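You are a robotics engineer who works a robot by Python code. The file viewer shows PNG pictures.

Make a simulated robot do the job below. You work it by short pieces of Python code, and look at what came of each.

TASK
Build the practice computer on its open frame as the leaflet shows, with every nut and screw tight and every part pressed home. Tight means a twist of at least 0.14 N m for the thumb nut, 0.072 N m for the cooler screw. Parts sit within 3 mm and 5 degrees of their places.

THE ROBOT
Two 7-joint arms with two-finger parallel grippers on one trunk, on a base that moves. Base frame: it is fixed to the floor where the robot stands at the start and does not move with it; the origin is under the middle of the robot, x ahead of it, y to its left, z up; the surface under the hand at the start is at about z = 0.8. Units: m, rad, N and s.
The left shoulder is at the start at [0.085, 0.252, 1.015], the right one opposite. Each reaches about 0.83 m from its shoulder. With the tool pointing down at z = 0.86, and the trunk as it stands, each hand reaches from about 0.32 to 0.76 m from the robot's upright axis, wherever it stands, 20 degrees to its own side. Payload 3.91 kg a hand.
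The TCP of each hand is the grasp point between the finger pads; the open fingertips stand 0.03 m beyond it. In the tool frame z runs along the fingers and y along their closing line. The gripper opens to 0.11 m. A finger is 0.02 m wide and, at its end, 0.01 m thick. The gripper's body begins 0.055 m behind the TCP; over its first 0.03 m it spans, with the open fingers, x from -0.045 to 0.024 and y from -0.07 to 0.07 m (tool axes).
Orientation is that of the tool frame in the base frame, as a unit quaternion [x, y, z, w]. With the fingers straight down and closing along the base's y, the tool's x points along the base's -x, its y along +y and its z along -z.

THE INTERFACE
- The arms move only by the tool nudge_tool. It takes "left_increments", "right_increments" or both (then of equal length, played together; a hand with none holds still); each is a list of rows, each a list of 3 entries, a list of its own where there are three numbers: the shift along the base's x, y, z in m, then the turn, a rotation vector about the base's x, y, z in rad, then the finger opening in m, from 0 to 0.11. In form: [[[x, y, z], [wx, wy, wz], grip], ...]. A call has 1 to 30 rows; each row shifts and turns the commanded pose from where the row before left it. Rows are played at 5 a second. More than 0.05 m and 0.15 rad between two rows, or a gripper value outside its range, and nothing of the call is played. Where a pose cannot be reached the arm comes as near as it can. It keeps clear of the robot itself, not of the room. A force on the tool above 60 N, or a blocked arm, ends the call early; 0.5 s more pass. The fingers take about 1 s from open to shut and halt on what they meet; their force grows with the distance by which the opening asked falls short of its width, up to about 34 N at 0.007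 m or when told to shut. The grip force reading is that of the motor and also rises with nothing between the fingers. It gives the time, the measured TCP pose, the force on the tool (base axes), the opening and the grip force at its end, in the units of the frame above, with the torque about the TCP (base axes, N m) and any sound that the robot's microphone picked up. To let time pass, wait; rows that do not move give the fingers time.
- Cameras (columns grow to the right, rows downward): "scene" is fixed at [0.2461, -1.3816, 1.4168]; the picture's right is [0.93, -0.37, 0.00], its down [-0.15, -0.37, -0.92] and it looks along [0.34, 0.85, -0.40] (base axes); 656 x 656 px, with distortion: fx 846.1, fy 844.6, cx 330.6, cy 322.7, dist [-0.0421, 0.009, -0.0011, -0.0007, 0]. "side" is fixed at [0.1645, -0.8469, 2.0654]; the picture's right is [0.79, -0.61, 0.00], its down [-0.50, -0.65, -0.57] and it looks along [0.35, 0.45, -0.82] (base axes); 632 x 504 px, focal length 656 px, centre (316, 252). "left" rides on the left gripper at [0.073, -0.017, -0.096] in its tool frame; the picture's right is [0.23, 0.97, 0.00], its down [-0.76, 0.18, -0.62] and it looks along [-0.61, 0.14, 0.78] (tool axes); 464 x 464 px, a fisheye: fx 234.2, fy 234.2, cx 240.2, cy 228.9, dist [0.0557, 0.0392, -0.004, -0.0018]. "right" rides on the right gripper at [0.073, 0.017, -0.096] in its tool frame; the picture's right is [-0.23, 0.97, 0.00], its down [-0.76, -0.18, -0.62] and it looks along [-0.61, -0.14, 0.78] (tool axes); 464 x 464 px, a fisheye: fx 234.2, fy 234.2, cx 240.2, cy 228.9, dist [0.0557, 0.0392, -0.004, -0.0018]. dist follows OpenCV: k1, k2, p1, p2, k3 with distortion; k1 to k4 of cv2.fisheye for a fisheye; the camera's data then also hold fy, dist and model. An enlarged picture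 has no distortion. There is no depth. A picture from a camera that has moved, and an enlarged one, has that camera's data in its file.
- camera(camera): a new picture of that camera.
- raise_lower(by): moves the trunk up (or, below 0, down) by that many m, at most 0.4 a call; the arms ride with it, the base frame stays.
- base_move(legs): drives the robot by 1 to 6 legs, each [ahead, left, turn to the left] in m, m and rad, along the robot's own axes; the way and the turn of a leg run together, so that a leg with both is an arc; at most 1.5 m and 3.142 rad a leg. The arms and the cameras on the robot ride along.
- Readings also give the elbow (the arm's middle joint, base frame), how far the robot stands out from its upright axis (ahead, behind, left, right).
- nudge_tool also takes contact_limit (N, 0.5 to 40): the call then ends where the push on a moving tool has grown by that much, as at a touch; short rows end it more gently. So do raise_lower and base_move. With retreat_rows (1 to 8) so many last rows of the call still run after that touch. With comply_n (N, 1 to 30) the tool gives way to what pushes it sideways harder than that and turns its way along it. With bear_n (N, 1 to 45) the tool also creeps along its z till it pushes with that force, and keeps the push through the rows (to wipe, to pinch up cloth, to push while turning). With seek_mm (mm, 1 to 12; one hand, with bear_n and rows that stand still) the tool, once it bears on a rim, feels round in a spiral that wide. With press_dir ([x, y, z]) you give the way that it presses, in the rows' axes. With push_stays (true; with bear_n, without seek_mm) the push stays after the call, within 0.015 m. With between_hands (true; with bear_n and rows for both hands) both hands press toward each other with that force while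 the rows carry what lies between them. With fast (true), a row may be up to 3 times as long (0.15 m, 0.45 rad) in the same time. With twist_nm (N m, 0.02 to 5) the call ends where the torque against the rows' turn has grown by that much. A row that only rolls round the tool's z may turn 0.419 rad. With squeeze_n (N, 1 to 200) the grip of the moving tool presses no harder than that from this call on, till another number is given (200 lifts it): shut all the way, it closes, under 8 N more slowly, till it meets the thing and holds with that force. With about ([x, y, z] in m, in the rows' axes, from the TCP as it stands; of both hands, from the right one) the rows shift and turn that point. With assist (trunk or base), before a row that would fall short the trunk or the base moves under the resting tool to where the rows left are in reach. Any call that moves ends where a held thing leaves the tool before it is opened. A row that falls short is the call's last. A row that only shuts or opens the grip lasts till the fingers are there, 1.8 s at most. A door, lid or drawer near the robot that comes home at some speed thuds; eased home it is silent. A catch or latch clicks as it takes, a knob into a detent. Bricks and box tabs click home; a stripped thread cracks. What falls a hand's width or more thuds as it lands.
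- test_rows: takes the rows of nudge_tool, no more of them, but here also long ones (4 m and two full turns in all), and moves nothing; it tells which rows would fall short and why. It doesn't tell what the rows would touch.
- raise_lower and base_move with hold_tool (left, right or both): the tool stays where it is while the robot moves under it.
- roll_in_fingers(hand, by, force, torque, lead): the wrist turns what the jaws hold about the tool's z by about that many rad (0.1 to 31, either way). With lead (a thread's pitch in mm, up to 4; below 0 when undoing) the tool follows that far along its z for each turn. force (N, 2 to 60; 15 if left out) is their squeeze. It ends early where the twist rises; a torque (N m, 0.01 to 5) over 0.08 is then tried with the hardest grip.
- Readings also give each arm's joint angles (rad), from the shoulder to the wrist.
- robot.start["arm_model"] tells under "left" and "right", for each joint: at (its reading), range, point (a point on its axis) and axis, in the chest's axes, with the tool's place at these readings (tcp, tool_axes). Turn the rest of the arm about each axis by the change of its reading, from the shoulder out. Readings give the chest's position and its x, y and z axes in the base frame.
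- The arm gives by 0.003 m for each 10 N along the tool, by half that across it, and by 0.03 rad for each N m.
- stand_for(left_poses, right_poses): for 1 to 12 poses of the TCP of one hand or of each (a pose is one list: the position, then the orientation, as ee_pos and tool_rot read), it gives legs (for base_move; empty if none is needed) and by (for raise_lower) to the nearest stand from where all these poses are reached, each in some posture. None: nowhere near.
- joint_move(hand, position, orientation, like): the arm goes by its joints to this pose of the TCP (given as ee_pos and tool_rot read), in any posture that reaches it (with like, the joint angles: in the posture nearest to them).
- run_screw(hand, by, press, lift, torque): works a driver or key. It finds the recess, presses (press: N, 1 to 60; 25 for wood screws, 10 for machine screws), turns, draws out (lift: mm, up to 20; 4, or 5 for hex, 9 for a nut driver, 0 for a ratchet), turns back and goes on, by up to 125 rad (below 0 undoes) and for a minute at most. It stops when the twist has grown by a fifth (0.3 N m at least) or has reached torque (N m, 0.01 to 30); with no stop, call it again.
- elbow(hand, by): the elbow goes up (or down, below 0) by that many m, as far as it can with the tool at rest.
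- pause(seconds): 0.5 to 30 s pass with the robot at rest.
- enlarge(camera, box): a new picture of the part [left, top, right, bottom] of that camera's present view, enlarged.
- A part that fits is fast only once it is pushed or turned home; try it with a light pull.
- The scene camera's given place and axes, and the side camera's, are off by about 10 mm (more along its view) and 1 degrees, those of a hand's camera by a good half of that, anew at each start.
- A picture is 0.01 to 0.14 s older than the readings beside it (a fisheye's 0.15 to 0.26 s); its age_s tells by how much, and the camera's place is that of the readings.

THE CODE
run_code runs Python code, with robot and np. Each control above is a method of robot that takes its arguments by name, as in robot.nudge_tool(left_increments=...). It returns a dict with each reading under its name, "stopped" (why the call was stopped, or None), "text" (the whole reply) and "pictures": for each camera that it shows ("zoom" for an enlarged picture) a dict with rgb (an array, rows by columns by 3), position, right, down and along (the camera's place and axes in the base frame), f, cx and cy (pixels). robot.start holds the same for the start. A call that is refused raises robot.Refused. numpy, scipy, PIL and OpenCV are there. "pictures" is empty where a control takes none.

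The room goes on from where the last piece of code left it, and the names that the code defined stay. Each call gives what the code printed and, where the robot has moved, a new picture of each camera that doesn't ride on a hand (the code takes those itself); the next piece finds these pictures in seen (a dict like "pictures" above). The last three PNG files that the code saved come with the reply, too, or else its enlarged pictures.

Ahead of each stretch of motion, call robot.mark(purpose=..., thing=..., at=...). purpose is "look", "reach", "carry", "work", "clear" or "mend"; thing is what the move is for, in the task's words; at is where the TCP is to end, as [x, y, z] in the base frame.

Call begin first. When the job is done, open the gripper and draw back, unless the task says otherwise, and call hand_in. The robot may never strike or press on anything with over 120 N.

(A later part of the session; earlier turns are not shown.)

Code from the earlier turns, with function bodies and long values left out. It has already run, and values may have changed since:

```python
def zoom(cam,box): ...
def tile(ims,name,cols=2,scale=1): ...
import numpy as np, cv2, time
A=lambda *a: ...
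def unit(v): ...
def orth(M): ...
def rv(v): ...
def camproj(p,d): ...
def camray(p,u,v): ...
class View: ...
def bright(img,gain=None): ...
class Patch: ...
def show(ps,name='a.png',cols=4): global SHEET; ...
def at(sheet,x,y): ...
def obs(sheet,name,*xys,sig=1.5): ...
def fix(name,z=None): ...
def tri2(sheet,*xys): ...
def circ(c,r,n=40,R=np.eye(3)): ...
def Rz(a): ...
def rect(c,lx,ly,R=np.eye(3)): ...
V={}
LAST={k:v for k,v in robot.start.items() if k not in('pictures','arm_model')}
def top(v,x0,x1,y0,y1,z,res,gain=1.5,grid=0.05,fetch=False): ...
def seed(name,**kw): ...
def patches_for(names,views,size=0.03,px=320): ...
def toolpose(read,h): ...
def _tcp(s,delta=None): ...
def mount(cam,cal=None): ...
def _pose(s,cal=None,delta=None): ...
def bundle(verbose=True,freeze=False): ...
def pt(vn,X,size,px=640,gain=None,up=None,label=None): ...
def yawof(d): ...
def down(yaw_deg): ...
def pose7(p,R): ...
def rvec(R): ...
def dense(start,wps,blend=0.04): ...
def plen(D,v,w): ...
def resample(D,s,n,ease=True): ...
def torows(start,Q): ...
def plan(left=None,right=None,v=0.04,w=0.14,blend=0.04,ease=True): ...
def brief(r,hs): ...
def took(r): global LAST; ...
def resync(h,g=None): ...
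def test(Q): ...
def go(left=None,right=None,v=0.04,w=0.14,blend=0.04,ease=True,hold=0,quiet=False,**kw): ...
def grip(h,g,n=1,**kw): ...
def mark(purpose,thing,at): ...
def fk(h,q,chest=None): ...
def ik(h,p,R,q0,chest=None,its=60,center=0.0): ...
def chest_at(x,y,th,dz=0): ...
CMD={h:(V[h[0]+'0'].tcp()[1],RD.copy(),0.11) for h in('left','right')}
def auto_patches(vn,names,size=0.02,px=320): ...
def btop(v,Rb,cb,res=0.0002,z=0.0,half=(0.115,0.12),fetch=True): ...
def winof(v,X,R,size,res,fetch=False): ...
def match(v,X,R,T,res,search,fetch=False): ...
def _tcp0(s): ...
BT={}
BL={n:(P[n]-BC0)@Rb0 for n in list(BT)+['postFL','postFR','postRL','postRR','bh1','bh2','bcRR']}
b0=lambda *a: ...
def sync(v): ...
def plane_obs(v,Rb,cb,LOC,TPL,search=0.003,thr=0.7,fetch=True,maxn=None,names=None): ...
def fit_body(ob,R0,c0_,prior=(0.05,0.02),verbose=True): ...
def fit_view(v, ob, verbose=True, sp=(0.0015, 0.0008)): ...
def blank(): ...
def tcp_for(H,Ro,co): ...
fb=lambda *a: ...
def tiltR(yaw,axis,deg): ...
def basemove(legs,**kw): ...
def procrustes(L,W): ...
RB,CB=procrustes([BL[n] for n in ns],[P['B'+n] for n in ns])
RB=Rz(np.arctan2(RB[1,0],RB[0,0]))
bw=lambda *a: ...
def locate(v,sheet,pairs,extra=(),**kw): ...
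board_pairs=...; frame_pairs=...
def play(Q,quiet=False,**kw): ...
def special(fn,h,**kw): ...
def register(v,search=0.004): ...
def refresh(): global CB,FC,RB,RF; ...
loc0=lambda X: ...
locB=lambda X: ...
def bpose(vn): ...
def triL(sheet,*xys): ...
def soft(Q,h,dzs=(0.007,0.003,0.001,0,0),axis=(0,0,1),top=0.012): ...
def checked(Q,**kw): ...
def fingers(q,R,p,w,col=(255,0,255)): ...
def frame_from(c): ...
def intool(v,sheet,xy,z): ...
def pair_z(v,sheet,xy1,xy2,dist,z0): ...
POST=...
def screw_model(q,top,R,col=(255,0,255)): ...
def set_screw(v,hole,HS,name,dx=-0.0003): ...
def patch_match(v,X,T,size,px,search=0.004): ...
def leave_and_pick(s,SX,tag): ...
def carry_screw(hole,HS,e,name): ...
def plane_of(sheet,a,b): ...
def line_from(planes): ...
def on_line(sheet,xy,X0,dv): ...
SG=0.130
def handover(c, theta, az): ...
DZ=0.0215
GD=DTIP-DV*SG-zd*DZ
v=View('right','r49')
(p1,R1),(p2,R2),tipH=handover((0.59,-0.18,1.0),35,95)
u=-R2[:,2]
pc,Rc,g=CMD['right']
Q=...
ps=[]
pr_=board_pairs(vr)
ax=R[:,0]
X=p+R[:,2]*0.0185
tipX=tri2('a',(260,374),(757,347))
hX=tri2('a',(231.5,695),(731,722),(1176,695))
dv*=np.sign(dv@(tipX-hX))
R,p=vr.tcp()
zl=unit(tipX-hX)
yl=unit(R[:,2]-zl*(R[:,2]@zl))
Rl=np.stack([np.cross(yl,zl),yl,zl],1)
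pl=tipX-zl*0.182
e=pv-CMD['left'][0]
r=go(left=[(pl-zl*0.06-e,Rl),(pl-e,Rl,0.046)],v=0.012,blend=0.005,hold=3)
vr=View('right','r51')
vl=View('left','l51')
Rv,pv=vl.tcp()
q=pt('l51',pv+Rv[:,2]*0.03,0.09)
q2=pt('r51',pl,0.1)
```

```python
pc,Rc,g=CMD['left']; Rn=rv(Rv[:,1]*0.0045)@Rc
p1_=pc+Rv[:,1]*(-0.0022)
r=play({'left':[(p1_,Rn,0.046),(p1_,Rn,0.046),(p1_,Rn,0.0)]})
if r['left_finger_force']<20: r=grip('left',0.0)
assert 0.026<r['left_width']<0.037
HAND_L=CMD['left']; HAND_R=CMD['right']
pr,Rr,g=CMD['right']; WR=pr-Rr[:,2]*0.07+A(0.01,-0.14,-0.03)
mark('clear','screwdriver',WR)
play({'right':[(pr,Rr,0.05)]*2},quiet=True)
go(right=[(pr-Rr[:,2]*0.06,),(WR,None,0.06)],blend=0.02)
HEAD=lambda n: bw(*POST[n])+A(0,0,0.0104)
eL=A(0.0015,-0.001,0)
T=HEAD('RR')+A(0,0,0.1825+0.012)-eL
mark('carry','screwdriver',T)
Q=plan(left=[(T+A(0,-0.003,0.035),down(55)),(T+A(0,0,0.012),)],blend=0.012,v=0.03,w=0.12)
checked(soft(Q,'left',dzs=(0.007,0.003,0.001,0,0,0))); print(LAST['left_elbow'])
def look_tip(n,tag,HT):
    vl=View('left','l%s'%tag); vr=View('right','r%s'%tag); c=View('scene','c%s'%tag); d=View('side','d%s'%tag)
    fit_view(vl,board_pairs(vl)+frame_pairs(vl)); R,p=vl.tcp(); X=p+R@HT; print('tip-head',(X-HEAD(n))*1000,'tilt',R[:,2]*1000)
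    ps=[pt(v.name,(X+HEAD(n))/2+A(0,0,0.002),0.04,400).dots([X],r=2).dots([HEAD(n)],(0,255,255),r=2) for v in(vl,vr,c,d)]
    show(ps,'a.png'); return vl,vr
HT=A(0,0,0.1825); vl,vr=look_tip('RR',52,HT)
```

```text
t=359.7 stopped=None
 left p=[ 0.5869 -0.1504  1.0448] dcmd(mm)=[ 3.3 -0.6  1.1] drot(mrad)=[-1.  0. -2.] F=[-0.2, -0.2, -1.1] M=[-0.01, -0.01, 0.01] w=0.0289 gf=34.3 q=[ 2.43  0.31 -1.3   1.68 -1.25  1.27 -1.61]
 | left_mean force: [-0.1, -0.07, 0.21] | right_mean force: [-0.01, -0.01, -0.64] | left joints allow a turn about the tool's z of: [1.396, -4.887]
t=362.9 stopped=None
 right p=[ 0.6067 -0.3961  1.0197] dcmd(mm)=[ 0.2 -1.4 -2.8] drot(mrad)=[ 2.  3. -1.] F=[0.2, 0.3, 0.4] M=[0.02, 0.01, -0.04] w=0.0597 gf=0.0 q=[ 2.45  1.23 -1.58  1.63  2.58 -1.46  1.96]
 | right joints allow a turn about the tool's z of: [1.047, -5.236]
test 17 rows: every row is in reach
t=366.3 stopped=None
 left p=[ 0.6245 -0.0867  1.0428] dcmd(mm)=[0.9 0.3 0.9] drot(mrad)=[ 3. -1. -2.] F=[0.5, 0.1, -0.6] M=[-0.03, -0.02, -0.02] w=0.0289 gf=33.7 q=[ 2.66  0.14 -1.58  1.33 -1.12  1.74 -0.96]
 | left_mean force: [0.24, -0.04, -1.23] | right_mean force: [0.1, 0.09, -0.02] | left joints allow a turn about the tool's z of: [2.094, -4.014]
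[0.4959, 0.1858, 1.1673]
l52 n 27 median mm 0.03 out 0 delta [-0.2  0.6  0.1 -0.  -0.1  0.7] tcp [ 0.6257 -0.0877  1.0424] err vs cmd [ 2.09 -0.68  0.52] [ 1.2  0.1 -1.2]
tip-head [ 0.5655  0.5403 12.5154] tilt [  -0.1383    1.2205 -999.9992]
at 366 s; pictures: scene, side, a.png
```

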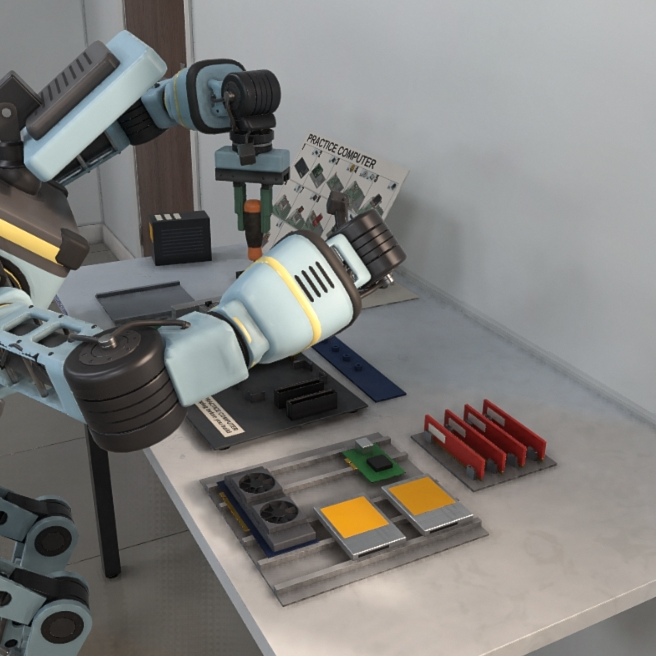

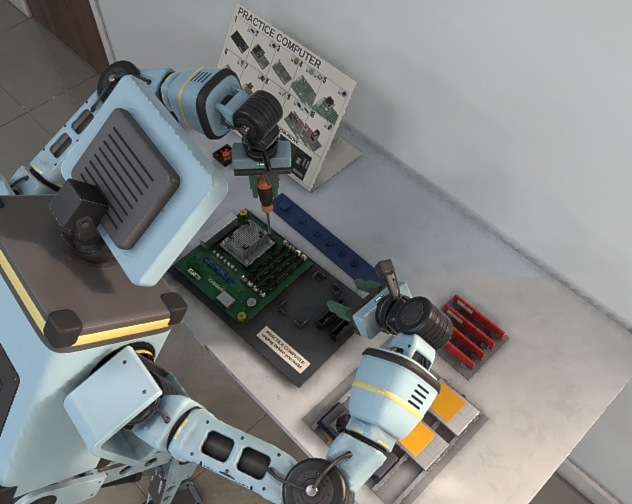

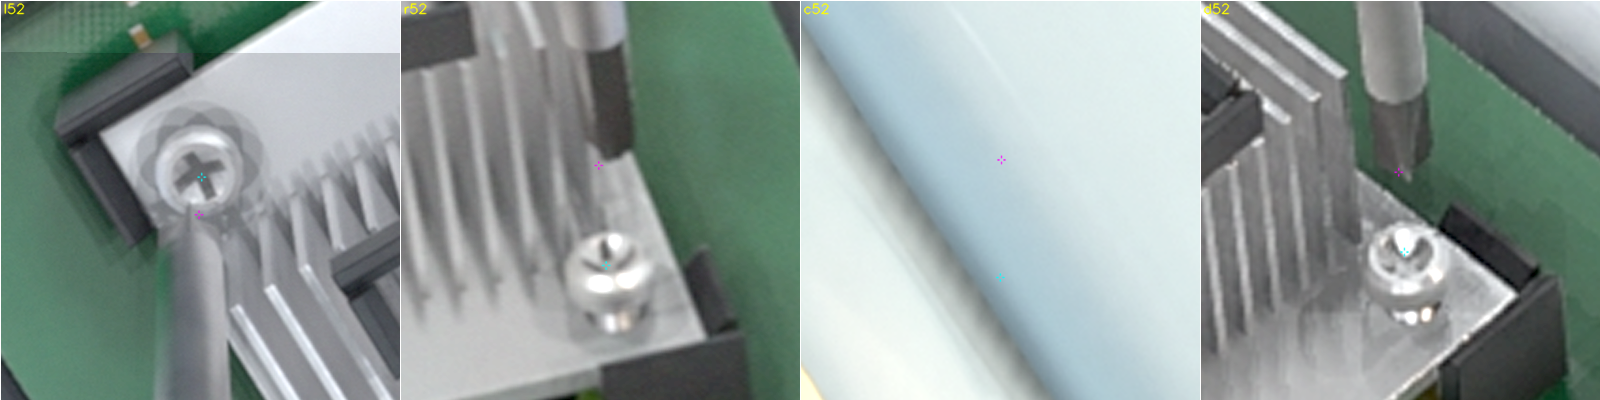

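```python
fit_view(vr,board_pairs(vr)+frame_pairs(vr)); R,p=vl.tcp(); X=p+R@HT
show([pt(vn,X+A(0,0,0.002),0.022,440) for vn in('l52','r52','d52')]+[pt(vn,HEAD('RR'),0.022,440).dots([HEAD('RR')],r=2) for vn in('l52','r52','d52')],'a.png',3)
```

```text
r52 n 33 median mm 0.06 out 0 delta [ 0.4  0.9 -0.2 -0.4 -1.  -0.8] tcp [ 0.6062 -0.3961  1.0187] err vs cmd [-0.31 -1.41 -3.8 ] [ 1.6  4.8 -2.7]
at 366 s; pictures: a.png
```

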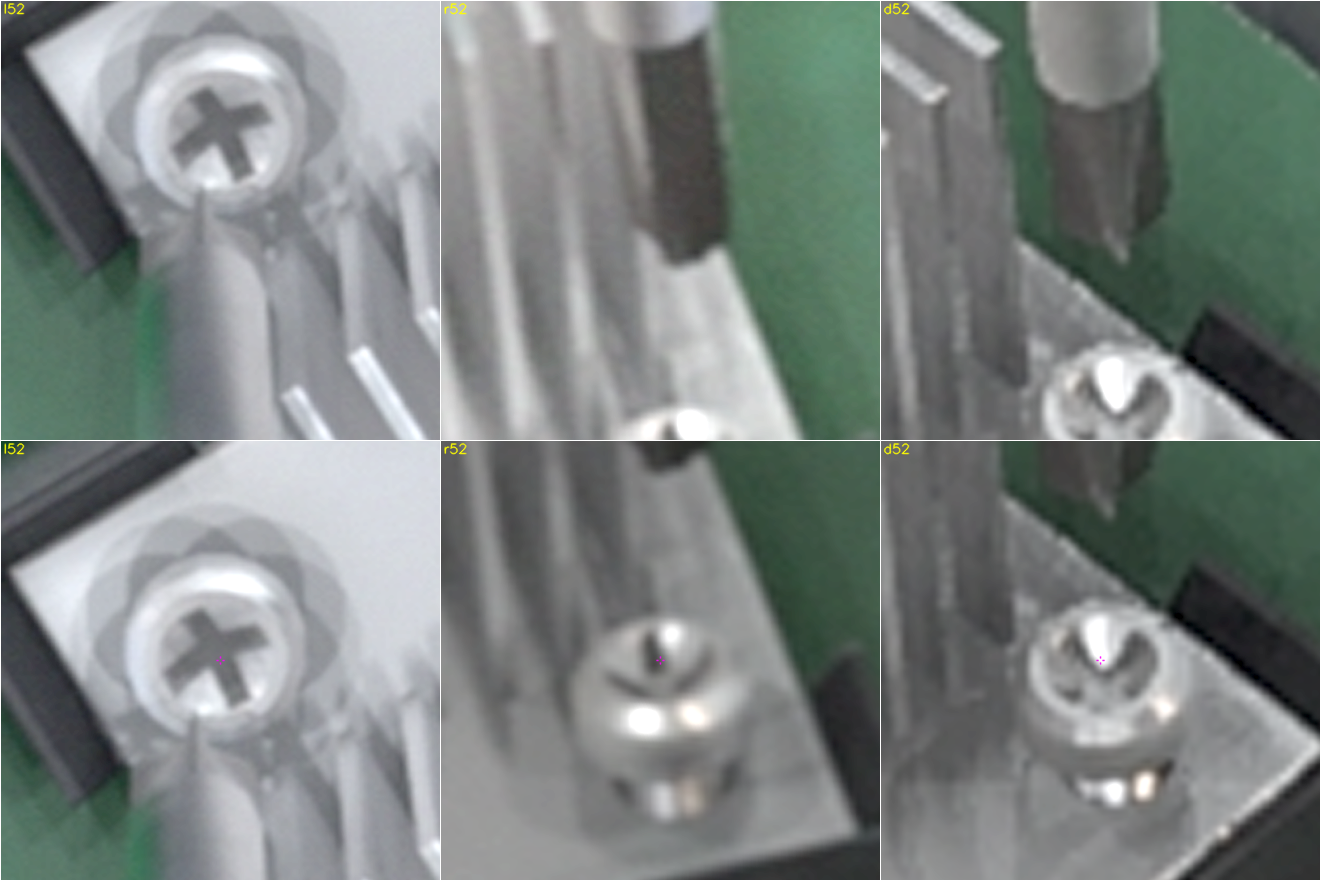

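```python
X=tri2('a',(203,226),(683,260),(1113,250)); HT=(X-p)@R; print(HT*1000,(X-HEAD('RR'))*1000)
Hh=tri2('a',(216,657),(659,664),(1107,664)); print((Hh-HEAD('RR'))*1000)
pc,Rc,g=CMD['left']; cor=HEAD('RR')+A(0,0,0.005)-X
go(left=[(pc+cor,)],v=0.003,hold=2)
mark('work','cooler screw',CMD['left'][0]-A(0,0,0.01))
r=special('run_screw','left',by=40,press=10,lift=4,torque=0.11); CMD['left']=(CMD['left'][0],CMD['left'][1],0.0); print(LAST['left_elbow'])
vl,vr=look_tip('RR',53,HT)
```

```text
(array([ 0.6267, -0.0867,  0.8584]), [0.3, 0.2, 0.4])
[ -1.1612  -0.4209 184.0532] [ 1.5769  1.2508 10.9629]
(array([ 0.6252, -0.0883,  0.8474]), [0.1, 0.1, 0.1])
[ 0.0705 -0.3068 -0.0006]
t=367.4 stopped=None
 left p=[ 0.624  -0.0875  1.0368] dcmd(mm)=[1.9 0.7 0.8] drot(mrad)=[ 3. -1. -2.] F=[-0.1, 0.3, -1.2] M=[-0.01, -0.04, 0.01] w=0.0289 gf=34.1 q=[ 2.66  0.15 -1.58  1.35 -1.13  1.73 -0.95]
 | left_mean force: [-0.32, -0.38, -0.77] | right_mean force: [-0.2, 0.02, -0.53] | left joints allow a turn about the tool's z of: [2.094, -4.014]
t=421.6 stopped=None
 left p=[ 0.6251 -0.0872  1.0321] dcmd(mm)=[ 3.   1.  -3.9] drot(mrad)=[    1.     8. -1363.] F=[1.0, 0.0, -0.2] M=[0.02, -0.04, -0.01] w=0.0289 gf=34.1 q=[ 2.42  0.11 -1.25  1.34 -1.4   1.96 -2.24]
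 | turned: 13.02
[0.5235, 0.175, 1.1045]
l53 n 26 median mm 0.05 out 0 delta [ 5.3 -0.6  0.6  0.3 -0.9 -1.4] tcp [ 0.6254 -0.0889  1.0299] err vs cmd [ 0.33 -1.15 -1.97] [ 5.3 -0.9  1.1]
tip-head [ 0.3927  0.2576 -1.5316] tilt [  -4.2796   11.0686 -999.9296]
at 422 s; pictures: scene, side, a.png
```

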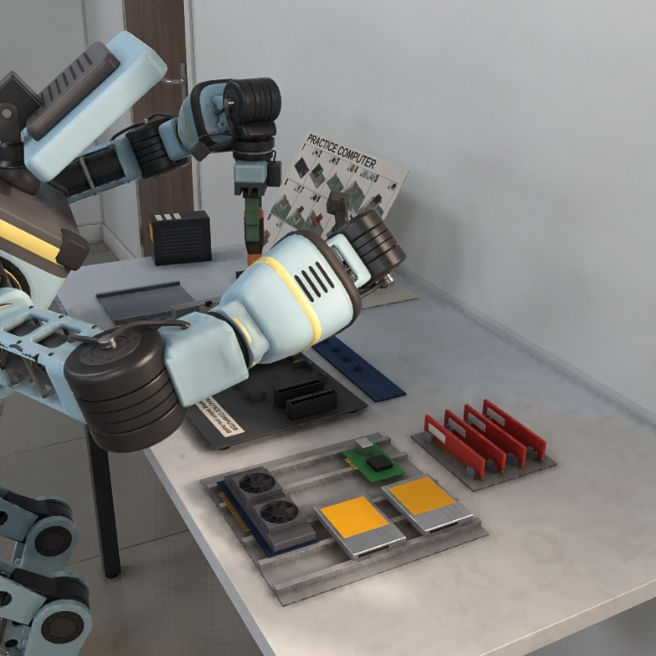

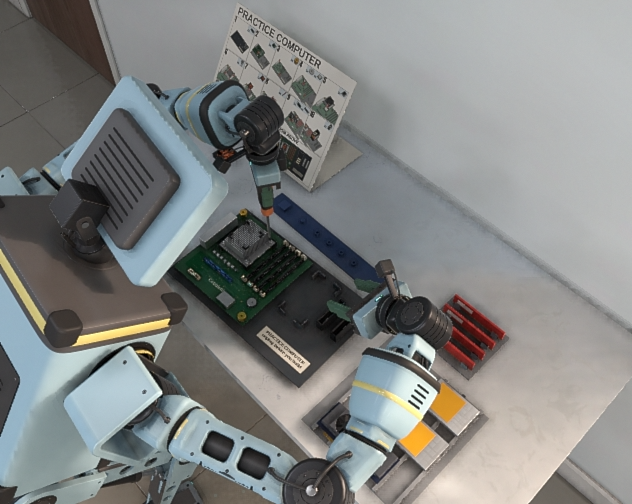

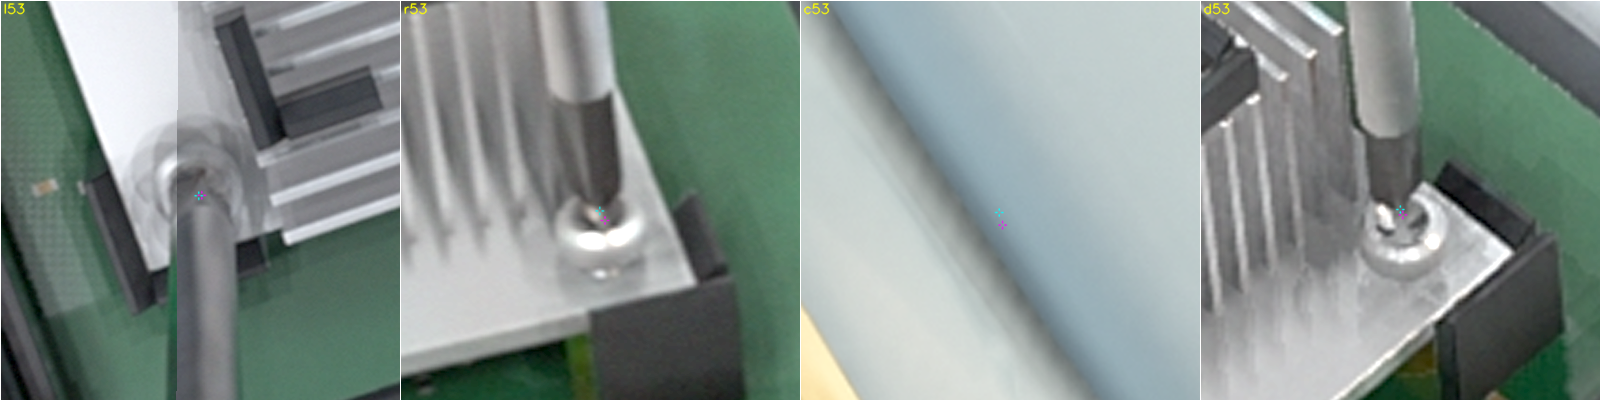

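```python
def drive(n,tag,by=40,torque=0.11):
    r=special('run_screw','left',by=by,press=10,lift=4,torque=torque); CMD['left']=(CMD['left'][0],CMD['left'][1],0.0); print(LAST['left_elbow'])
    return r
r=drive('RR',54); vl,vr=look_tip('RR',54,HT)
```

```text
t=458.1 stopped=the twist has grown
 left p=[ 0.6239 -0.088   1.0245] dcmd(mm)=[-1.2 -0.2 -7.4] drot(mrad)=[  -5.    1. 1604.] F=[-1.4, 0.6, 0.4] M=[0.02, 0.16, -0.03] w=0.0289 gf=33.8 q=[ 2.56  0.16 -1.48  1.37 -1.22  1.78 -0.67]
 | turned: 12.846 | stopped: the twist has grown
[0.5128, 0.1936, 1.1381]
Traceback (most recent call last):
  File "code88", line 5, in <module>
    r=drive('RR',54); vl,vr=look_tip('RR',54,HT)
                            ~~~~~~~~^^^^^^^^^^^^
  File "code85", line 20, in look_tip
    fit_view(vl,board_pairs(vl)+frame_pairs(vl)); R,p=vl.tcp(); X=p+R@HT; print('tip-head',(X-HEAD(n))*1000,'tilt',R[:,2]*1000)
    ~~~~~~~~^^^^^^^^^^^^^^^^^^^^^^^^^^^^^^^^^^^^
ValueError: operands could not be broadcast together with shapes (0,) (3,)
at 458 s; pictures: scene, side, 1254_zoom.png, 1255_zoom.png, 1256_zoom.png
```

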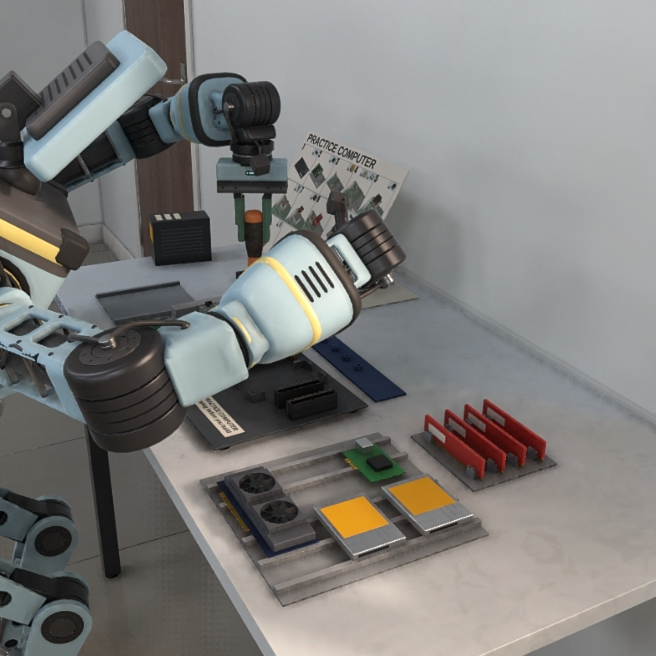

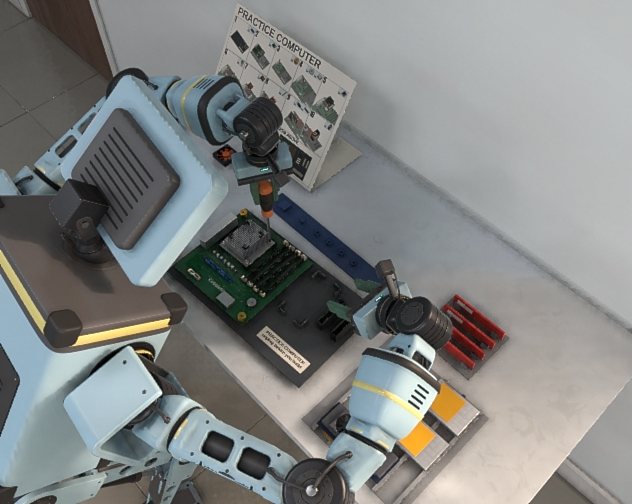

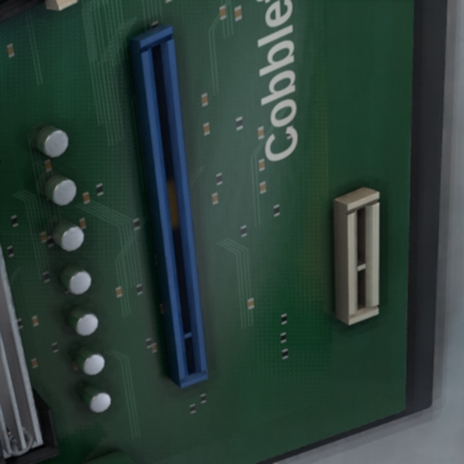

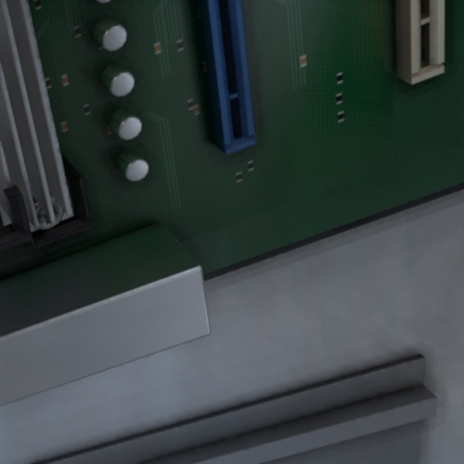

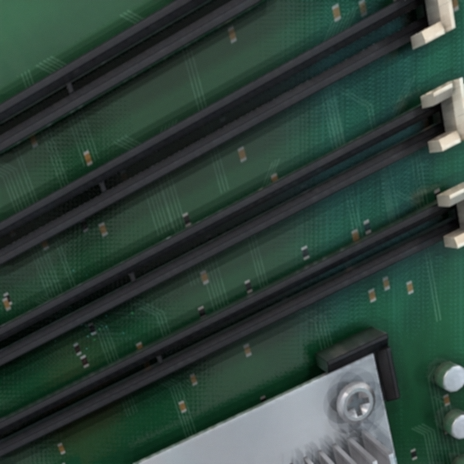

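```python
d=V['d54']; vr=V['r54']; vr.delta=V['r52'].delta.copy()
fit_view(vr,board_pairs(vr)+frame_pairs(vr))
R2,c2_=fit_body(plane_obs(d,RB,CB,BL,BT,0.004),RB,CB); print((c2_-CB)*1000,rvec(R2@RB.T)*1000)
X=bw(*POST['RR'])+A(0,0,0.007)
show([pt(vn,X,0.025,440).dots([X],r=2).line(circ(X-A(0,0,0.004),0.0045)) for vn in('r54','d54')],'a.png'); print(r['text'][-300:])
```

```text
r54 n 33 median mm 0.08 out 0 delta [ 1.2 -1.3 -0.8 -0.9 -1.2 -1.2] tcp [ 0.6054 -0.3964  1.0186] err vs cmd [-1.17 -1.74 -3.85] [ 2.4  1.9 -3.3]
fit n 34 {'d54': 34} median mm 0.03 out 0
[ 0.7728  1.5513 -2.6431] [-0.5627  0.4907 -0.0722]
 travel left (down, up): [-0.273, 0.241]
robot x, y, heading: [0.1161, -0.0835, -0.004]
stands out: [0.57, 0.319, 0.341, 0.619]
chest position: [0.1848, -0.0848, 1.025]
chest axes: [[0.8191, -0.0001, -0.5737], [0.0001, 1.0, -0.0001], [0.5737, 0.0, 0.8191]]
turned: 12.846
stopped: the twist has grown
at 458 s; pictures: a.png
```

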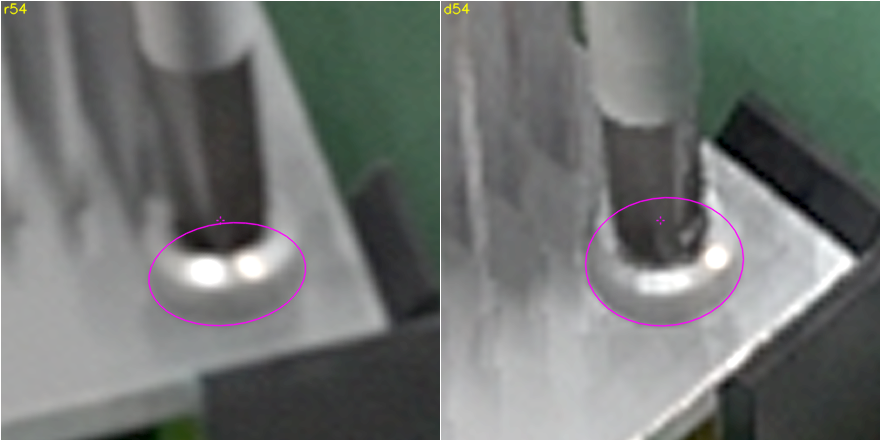

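```python
pc,Rc,g=CMD['left']; R0=toolpose(LAST,'left')[0]
Q={'left':[(pc,Rc,0.0)]*2+[(pc,rv(Rc[:,2]*0.025*k)@Rc,0.0) for k in range(1,17)]}
r=play(Q,bear_n=10,twist_nm=0.1)
R1_=toolpose(r,'left')[0]; print('turned',rvec(R1_@R0.T)); resync('left')
vr=View('right','r55'); d=View('side','d55')
show([pt(vn,X,0.025,440) for vn in('r55','d55')],'a.png')
```

```text
t=461.2 stopped=stopped in row 11 (left hand): the torque grew by the amount asked; the commanded pose is now the measured one
 left p=[ 0.6238 -0.0879  1.0242] dcmd(mm)=[-0.7 -0.2 -0.6] drot(mrad)=[ 1.  1. 13.] F=[0.1, -0.3, -0.1] M=[0.0, 0.03, 0.02] w=0.0289 gf=34.1 q=[ 2.54  0.16 -1.45  1.37 -1.24  1.79 -0.85]
 | left joints allow a turn about the tool's z of: [2.094, -4.014] | stopped in row 11 (left hand): the torque grew by the amount asked; the commanded pose is now the measured one
turned [-0.0003 -0.0009 -0.1877]
at 461 s; pictures: scene, side, a.png
```

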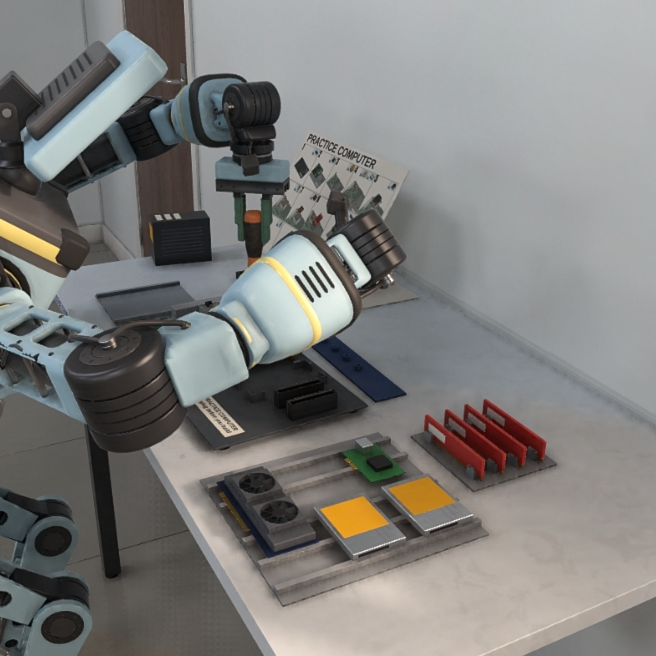

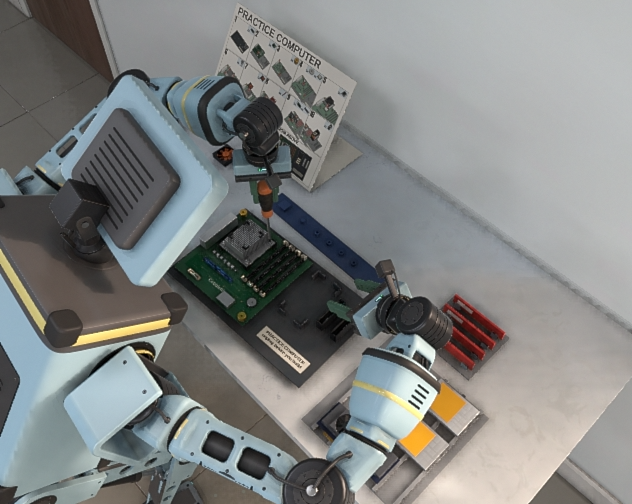

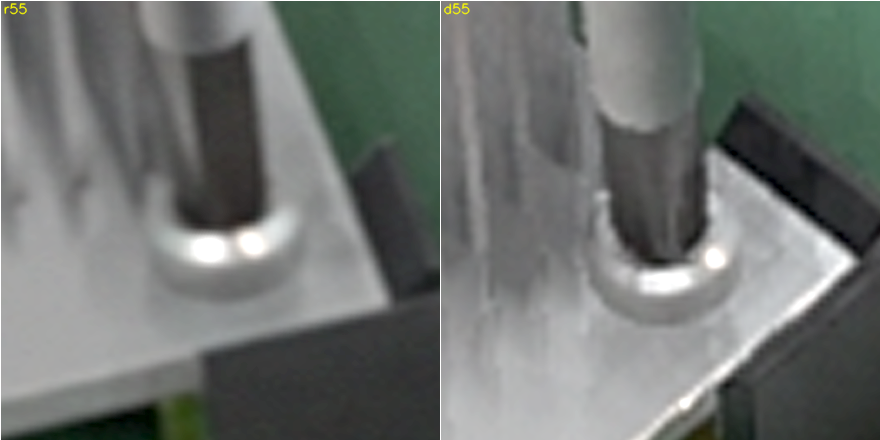

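```python
def cur_yaw(h): R=CMD[h][1]; return np.degrees(np.arctan2(-R[0,1],R[1,1]))
def goto_screw(n,tag):
    pc,Rc,g=CMD['left']; Rt=down(55)
    T=HEAD(n)+A(0,0,0.007)-Rt@HT-A(0.0005,-0.0008,0)
    mark('carry','screwdriver',T)
    zt=0.889+0.184+0.004
    Q=plan(left=[(A(pc[0],pc[1],pc[2]+0.012),),(A(pc[0],pc[1],zt),),(A(T[0],T[1],zt),Rt),(T+A(0,0,0.012),)],blend=[0.002,0.012,0.012],v=0.025,w=0.12)
    checked(soft(Q,'left',dzs=(0.007,0.003,0.001,0,0,0)))
    return look_tip(n,tag,HT)
vl,vr=goto_screw('FL',56)
```

```text
test 15 rows: every row is in reach
t=464.2 stopped=None
 left p=[ 0.5399 -0.0231  1.0396] dcmd(mm)=[2.3 2.8 1.1] drot(mrad)=[-5.  2.  2.] F=[-0.1, -0.2, -1.0] M=[0.03, 0.0, 0.01] w=0.0289 gf=34.0 q=[ 2.57  0.39 -1.36  1.8  -1.12  1.82 -0.67]
 | left_mean force: [0.2, 0.15, -1.01] | right_mean force: [-0.23, -0.28, -0.03] | left joints allow a turn about the tool's z of: [2.269, -3.84]
l56 n 27 median mm 0.03 out 0 delta [ 0.1  0.3  0.1 -0.8  0.6  0.4] tcp [ 0.5394 -0.0238  1.0397] err vs cmd [1.79 2.07 1.18] [-3.5  0.7  2.7]
tip-head [1.1633 2.2339 8.1758] tilt [  -0.6757   -3.4662 -999.9938]
at 464 s; pictures: scene, side, a.png
```

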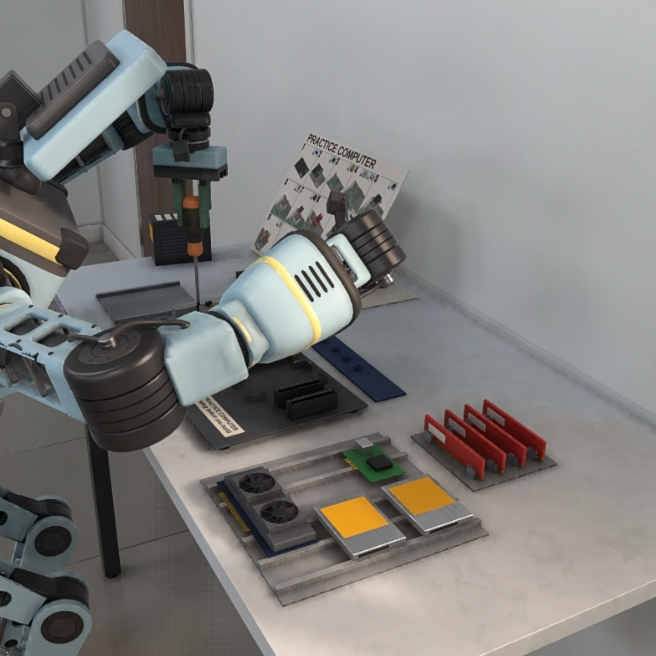

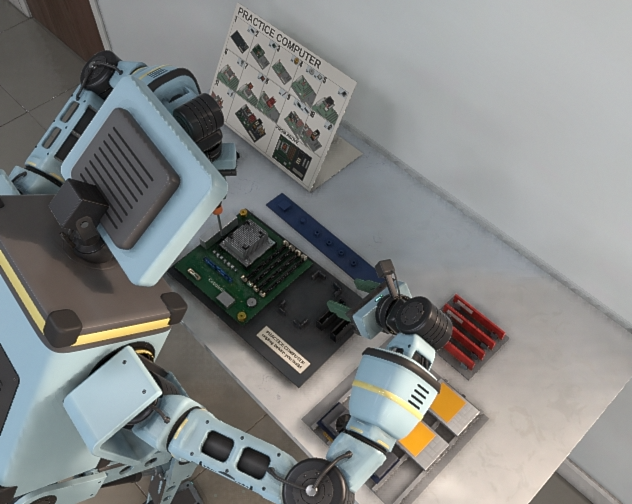

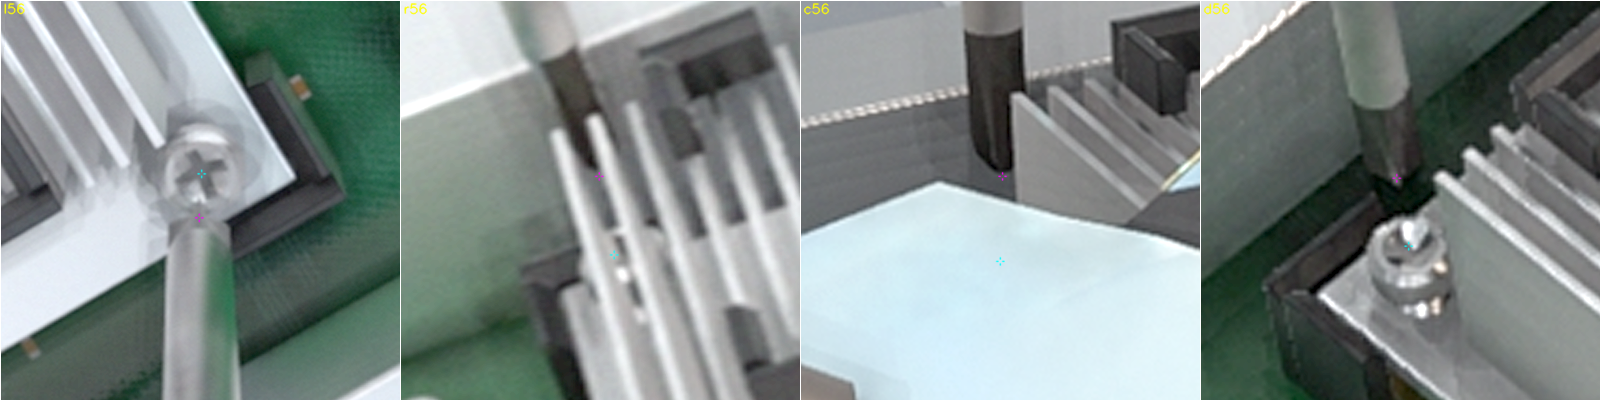

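```python
def tighten(n,vl,tag):
    R,p=vl.tcp(); X=p+R@HT; pc,Rc,g=CMD['left']; cor=(HEAD(n)+A(0,0,0.005)-X)*A(0.85,0.85,1)
    go(left=[(pc+cor,)],v=0.002,hold=2)
    v=View('left','l%sa'%tag); fit_view(v,board_pairs(v)+frame_pairs(v)); R,p=v.tcp(); off=p+R@HT-HEAD(n); print('off',off*1000)
    assert np.hypot(off[0],off[1])<0.0015
    mark('work','cooler screw',CMD['left'][0]-A(0,0,0.01)); tot=0
    for k in range(3):
        r=drive(n,tag); tot+=r['turned']
        if r['stopped'] or r['turned']<5: break
    print('total',tot)
    vr=View('right','r%sb'%tag); d=View('side','d%sb'%tag); vl=View('left','l%sb'%tag); X=bw(*POST[n])+A(0,0,0.007)
    show([pt(v.name,X,0.03,440).line(circ(X-A(0,0,0.004),0.0045)) for v in(vr,d,vl)],'a.png')
tighten('FL',vl,57)
```

```text
t=465.1 stopped=None
 left p=[ 0.5381 -0.0255  1.0369] dcmd(mm)=[1.5 2.3 1.6] drot(mrad)=[-5.  2.  2.] F=[-0.3, -0.1, -0.8] M=[0.02, 0.02, 0.04] w=0.0289 gf=33.7 q=[ 2.57  0.39 -1.36  1.81 -1.13  1.81 -0.67]
 | left_mean force: [-0.03, -0.16, -0.89] | right_mean force: [-0.04, 0.07, -0.11] | left joints allow a turn about the tool's z of: [2.269, -3.84]
l57a n 27 median mm 0.03 out 0 delta [ 0.6  0.3  0.6 -0.2  0.7  0.6] tcp [ 0.5386 -0.0257  1.0361] err vs cmd [2.04 2.08 0.82] [-2.8  0.4  2.2]
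off [0.4726 0.4727 4.6451]
t=529.6 stopped=None
 left p=[ 0.5386 -0.0245  1.0292] dcmd(mm)=[ 2.   3.3 -6.1] drot(mrad)=[   -1.     2. -1639.] F=[-0.3, -0.3, -0.1] M=[0.04, 0.03, -0.01] w=0.0289 gf=33.9 q=[ 2.34  0.32 -1.1   1.82 -1.27  2.03 -2.22]
 | turned: 18.117
[0.5174, 0.2482, 1.0784]
t=551.6 stopped=the twist has grown
 left p=[ 0.5381 -0.0267  1.026 ] dcmd(mm)=[-0.9 -2.  -3.9] drot(mrad)=[  -0.    4. 1871.] F=[-0.4, -0.5, 1.2] M=[0.03, 0.01, -0.03] w=0.0289 gf=33.7 q=[ 2.36  0.35 -1.16  1.84 -1.26  1.97 -0.36]
 | turned: 7.487 | stopped: the twist has grown
[0.5138, 0.2552, 1.086]
total 25.604
at 552 s; pictures: scene, side, a.png
```

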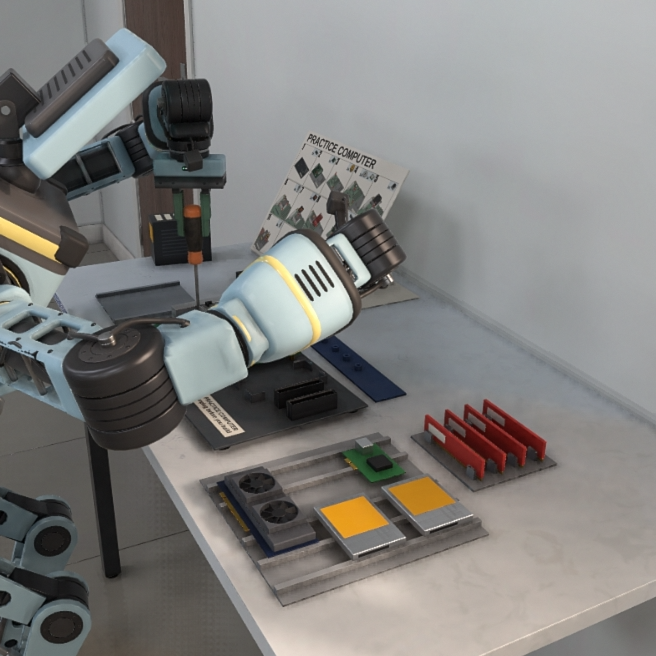

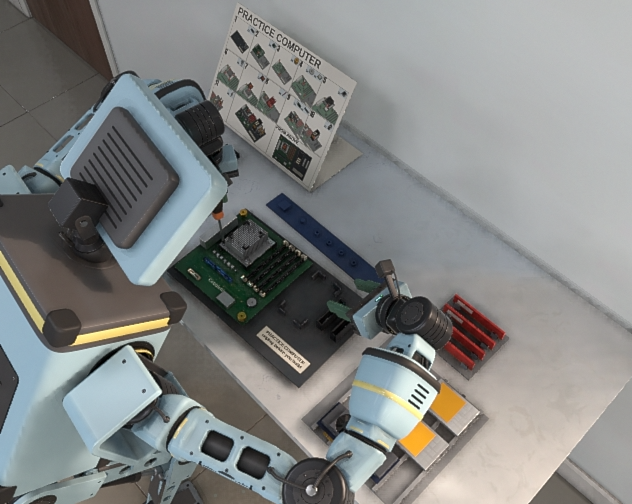

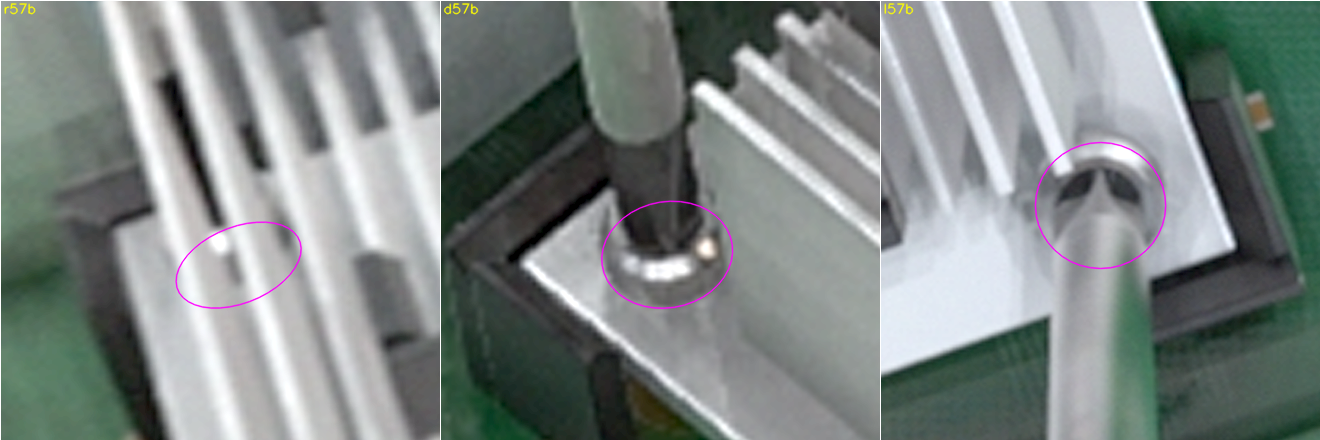

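```python
vl,vr=goto_screw('RL',58)
```

```text
test 14 rows: every row is in reach
t=554.5 stopped=None
 left p=[ 0.6112 -0.0136  1.0376] dcmd(mm)=[-0.4  0.3 -0.9] drot(mrad)=[ 3. -1.  5.] F=[-1.0, -0.7, -0.3] M=[-0.02, 0.0, -0.03] w=0.0289 gf=34.4 q=[ 2.56  0.37 -1.45  1.57 -1.2   1.82 -0.91]
 | left_mean force: [0.71, -0.1, -0.98] | right_mean force: [0.09, 0.12, -0.03] | left joints allow a turn about the tool's z of: [2.094, -4.014]
l58 n 17 median mm 0.04 out 0 delta [ 0.   0.4  0.7 -0.2  0.5  0.6] tcp [ 0.6109 -0.0139  1.0374] err vs cmd [-0.74 -0.06 -1.05] [ 1.8 -0.8  6.7]
tip-head [-1.0982  1.0894  5.9532] tilt [   0.7737    1.8487 -999.998 ]
at 555 s; pictures: scene, side, a.png
```

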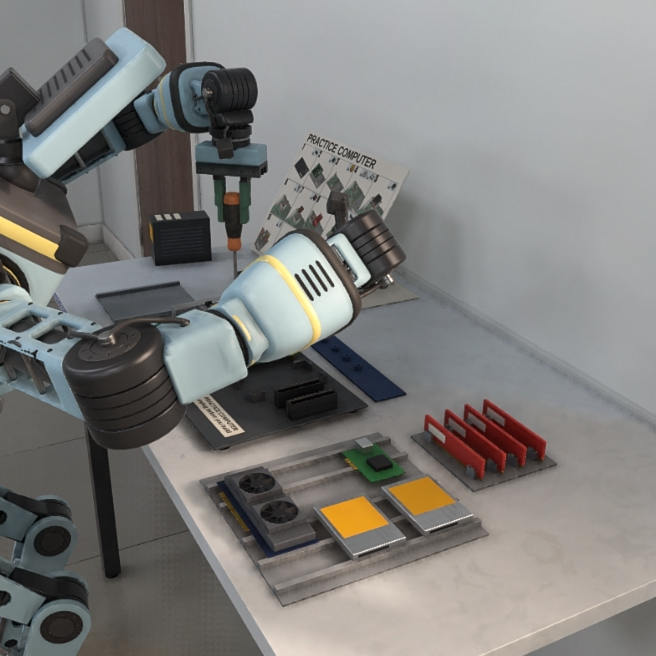

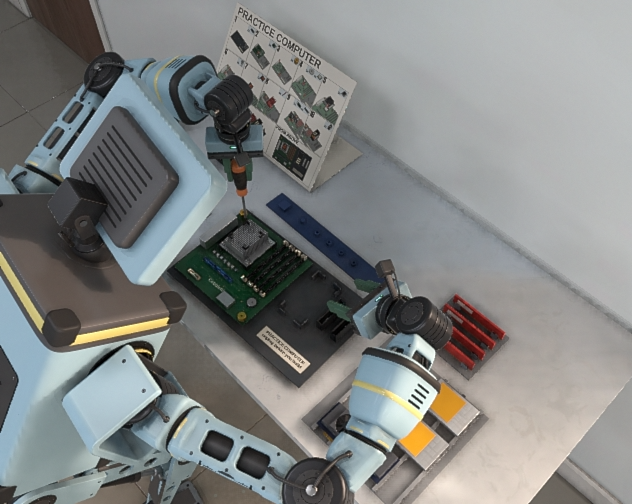

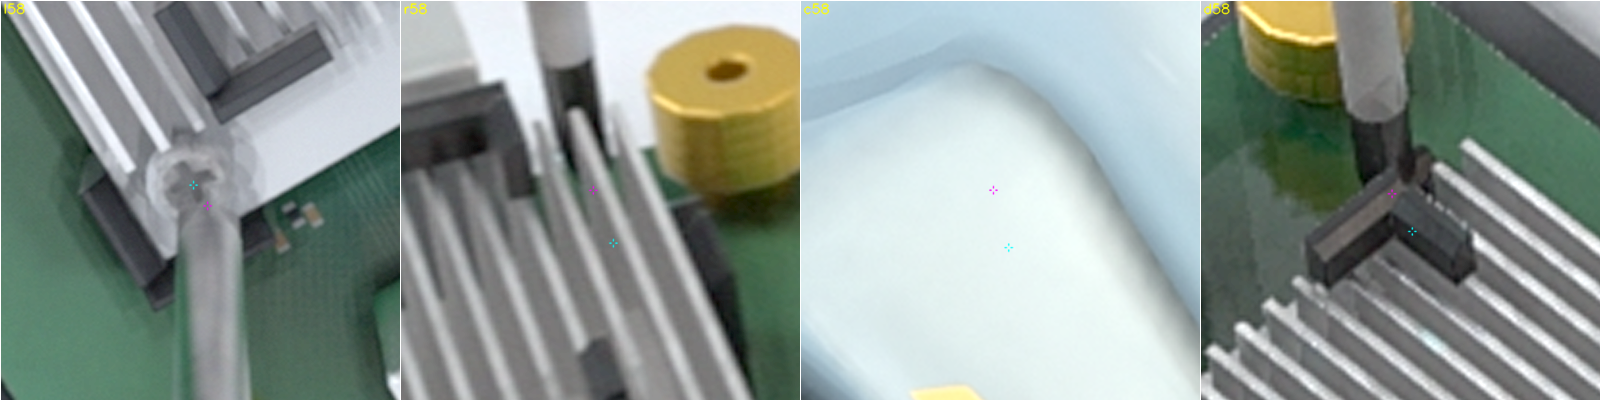

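```python
tighten('RL',vl,59)
```

```text
t=555.2 stopped=None
 left p=[ 0.6121 -0.0155  1.036 ] dcmd(mm)=[-0.5 -0.7 -1.5] drot(mrad)=[ 3. -1.  5.] F=[0.7, 0.1, -0.9] M=[-0.01, -0.01, -0.02] w=0.0289 gf=34.0 q=[ 2.56  0.37 -1.45  1.57 -1.2   1.82 -0.91]
 | left_mean force: [-0.18, 0.4, -0.53] | right_mean force: [0.24, -0.13, 0.03] | left joints allow a turn about the tool's z of: [2.094, -4.014]
l59a n 17 median mm 0.04 out 0 delta [ 0.1  0.4 -0.1  0.   0.7  0.9] tcp [ 0.6117 -0.0147  1.0366] err vs cmd [-0.91  0.11 -0.94] [ 2.1 -0.1  5.9]
off [-0.4503  0.3746  5.1081]
t=609.5 stopped=None
 left p=[ 0.6135 -0.0116  1.0323] dcmd(mm)=[ 0.9  3.2 -5.2] drot(mrad)=[   -5.     5. -1316.] F=[0.3, 0.9, -1.0] M=[-0.01, 0.02, 0.01] w=0.0289 gf=34.2 q=[ 2.35  0.32 -1.17  1.57 -1.38  2.02 -2.17]
 | turned: 12.846
[0.5182, 0.2477, 1.0788]
t=649.9 stopped=the twist has grown
 left p=[ 0.613  -0.0117  1.0249] dcmd(mm)=[-0.1  0.7 -7.3] drot(mrad)=[  -6.    4. 1504.] F=[0.8, -0.1, -0.3] M=[-0.01, -0.04, 0.01] w=0.0289 gf=33.9 q=[ 2.52  0.38 -1.42  1.59 -1.24  1.82 -0.71]
 | turned: 12.846 | stopped: the twist has grown
[0.5006, 0.2632, 1.1261]
total 25.692
at 650 s; pictures: scene, side, a.png
```

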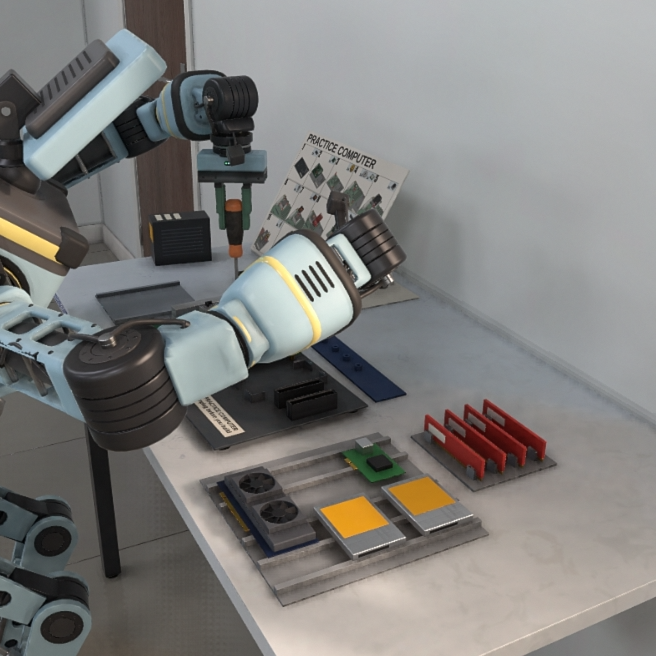

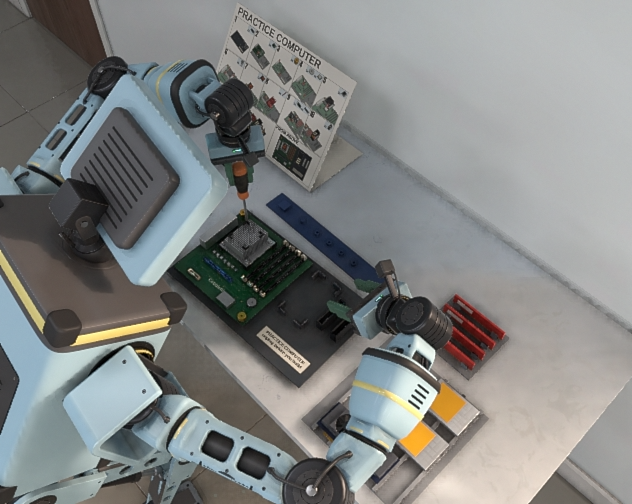

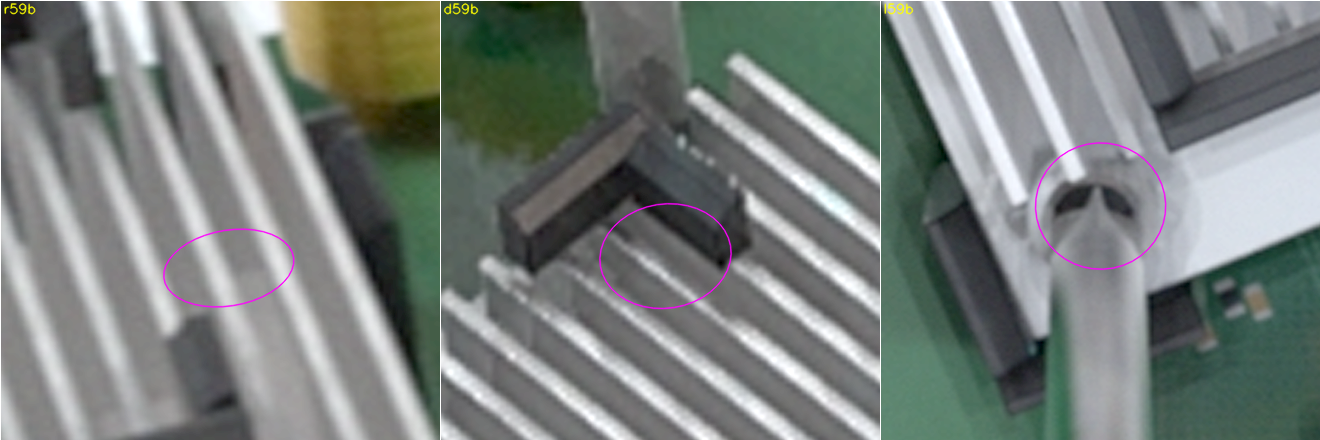

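```python
vl,vr=goto_screw('FR',60)
```

```text
test 15 rows: every row is in reach
t=653.0 stopped=None
 left p=[ 0.5512 -0.0996  1.0376] dcmd(mm)=[ 1.6  0.3 -0.9] drot(mrad)=[ 3. -1. -4.] F=[0.2, -0.3, -0.5] M=[0.0, -0.03, 0.0] w=0.0289 gf=34.0 q=[ 2.61  0.17 -1.42  1.6  -1.14  1.77 -0.68]
 | left_mean force: [-0.34, 0.23, -0.93] | right_mean force: [-0.45, -0.05, 0.04] | left joints allow a turn about the tool's z of: [2.269, -2.443]
l60 n 34 median mm 0.04 out 0 delta [-0.2 -0.3  0.6 -0.7 -0.3  0.5] tcp [ 0.5498 -0.1007  1.0381] err vs cmd [ 0.18 -0.77 -0.43] [ 1.9 -0.1 -1.5]
tip-head [-0.3077  0.3865  6.5756] tilt [   0.0703    1.9236 -999.9981]
at 653 s; pictures: scene, side, a.png
```

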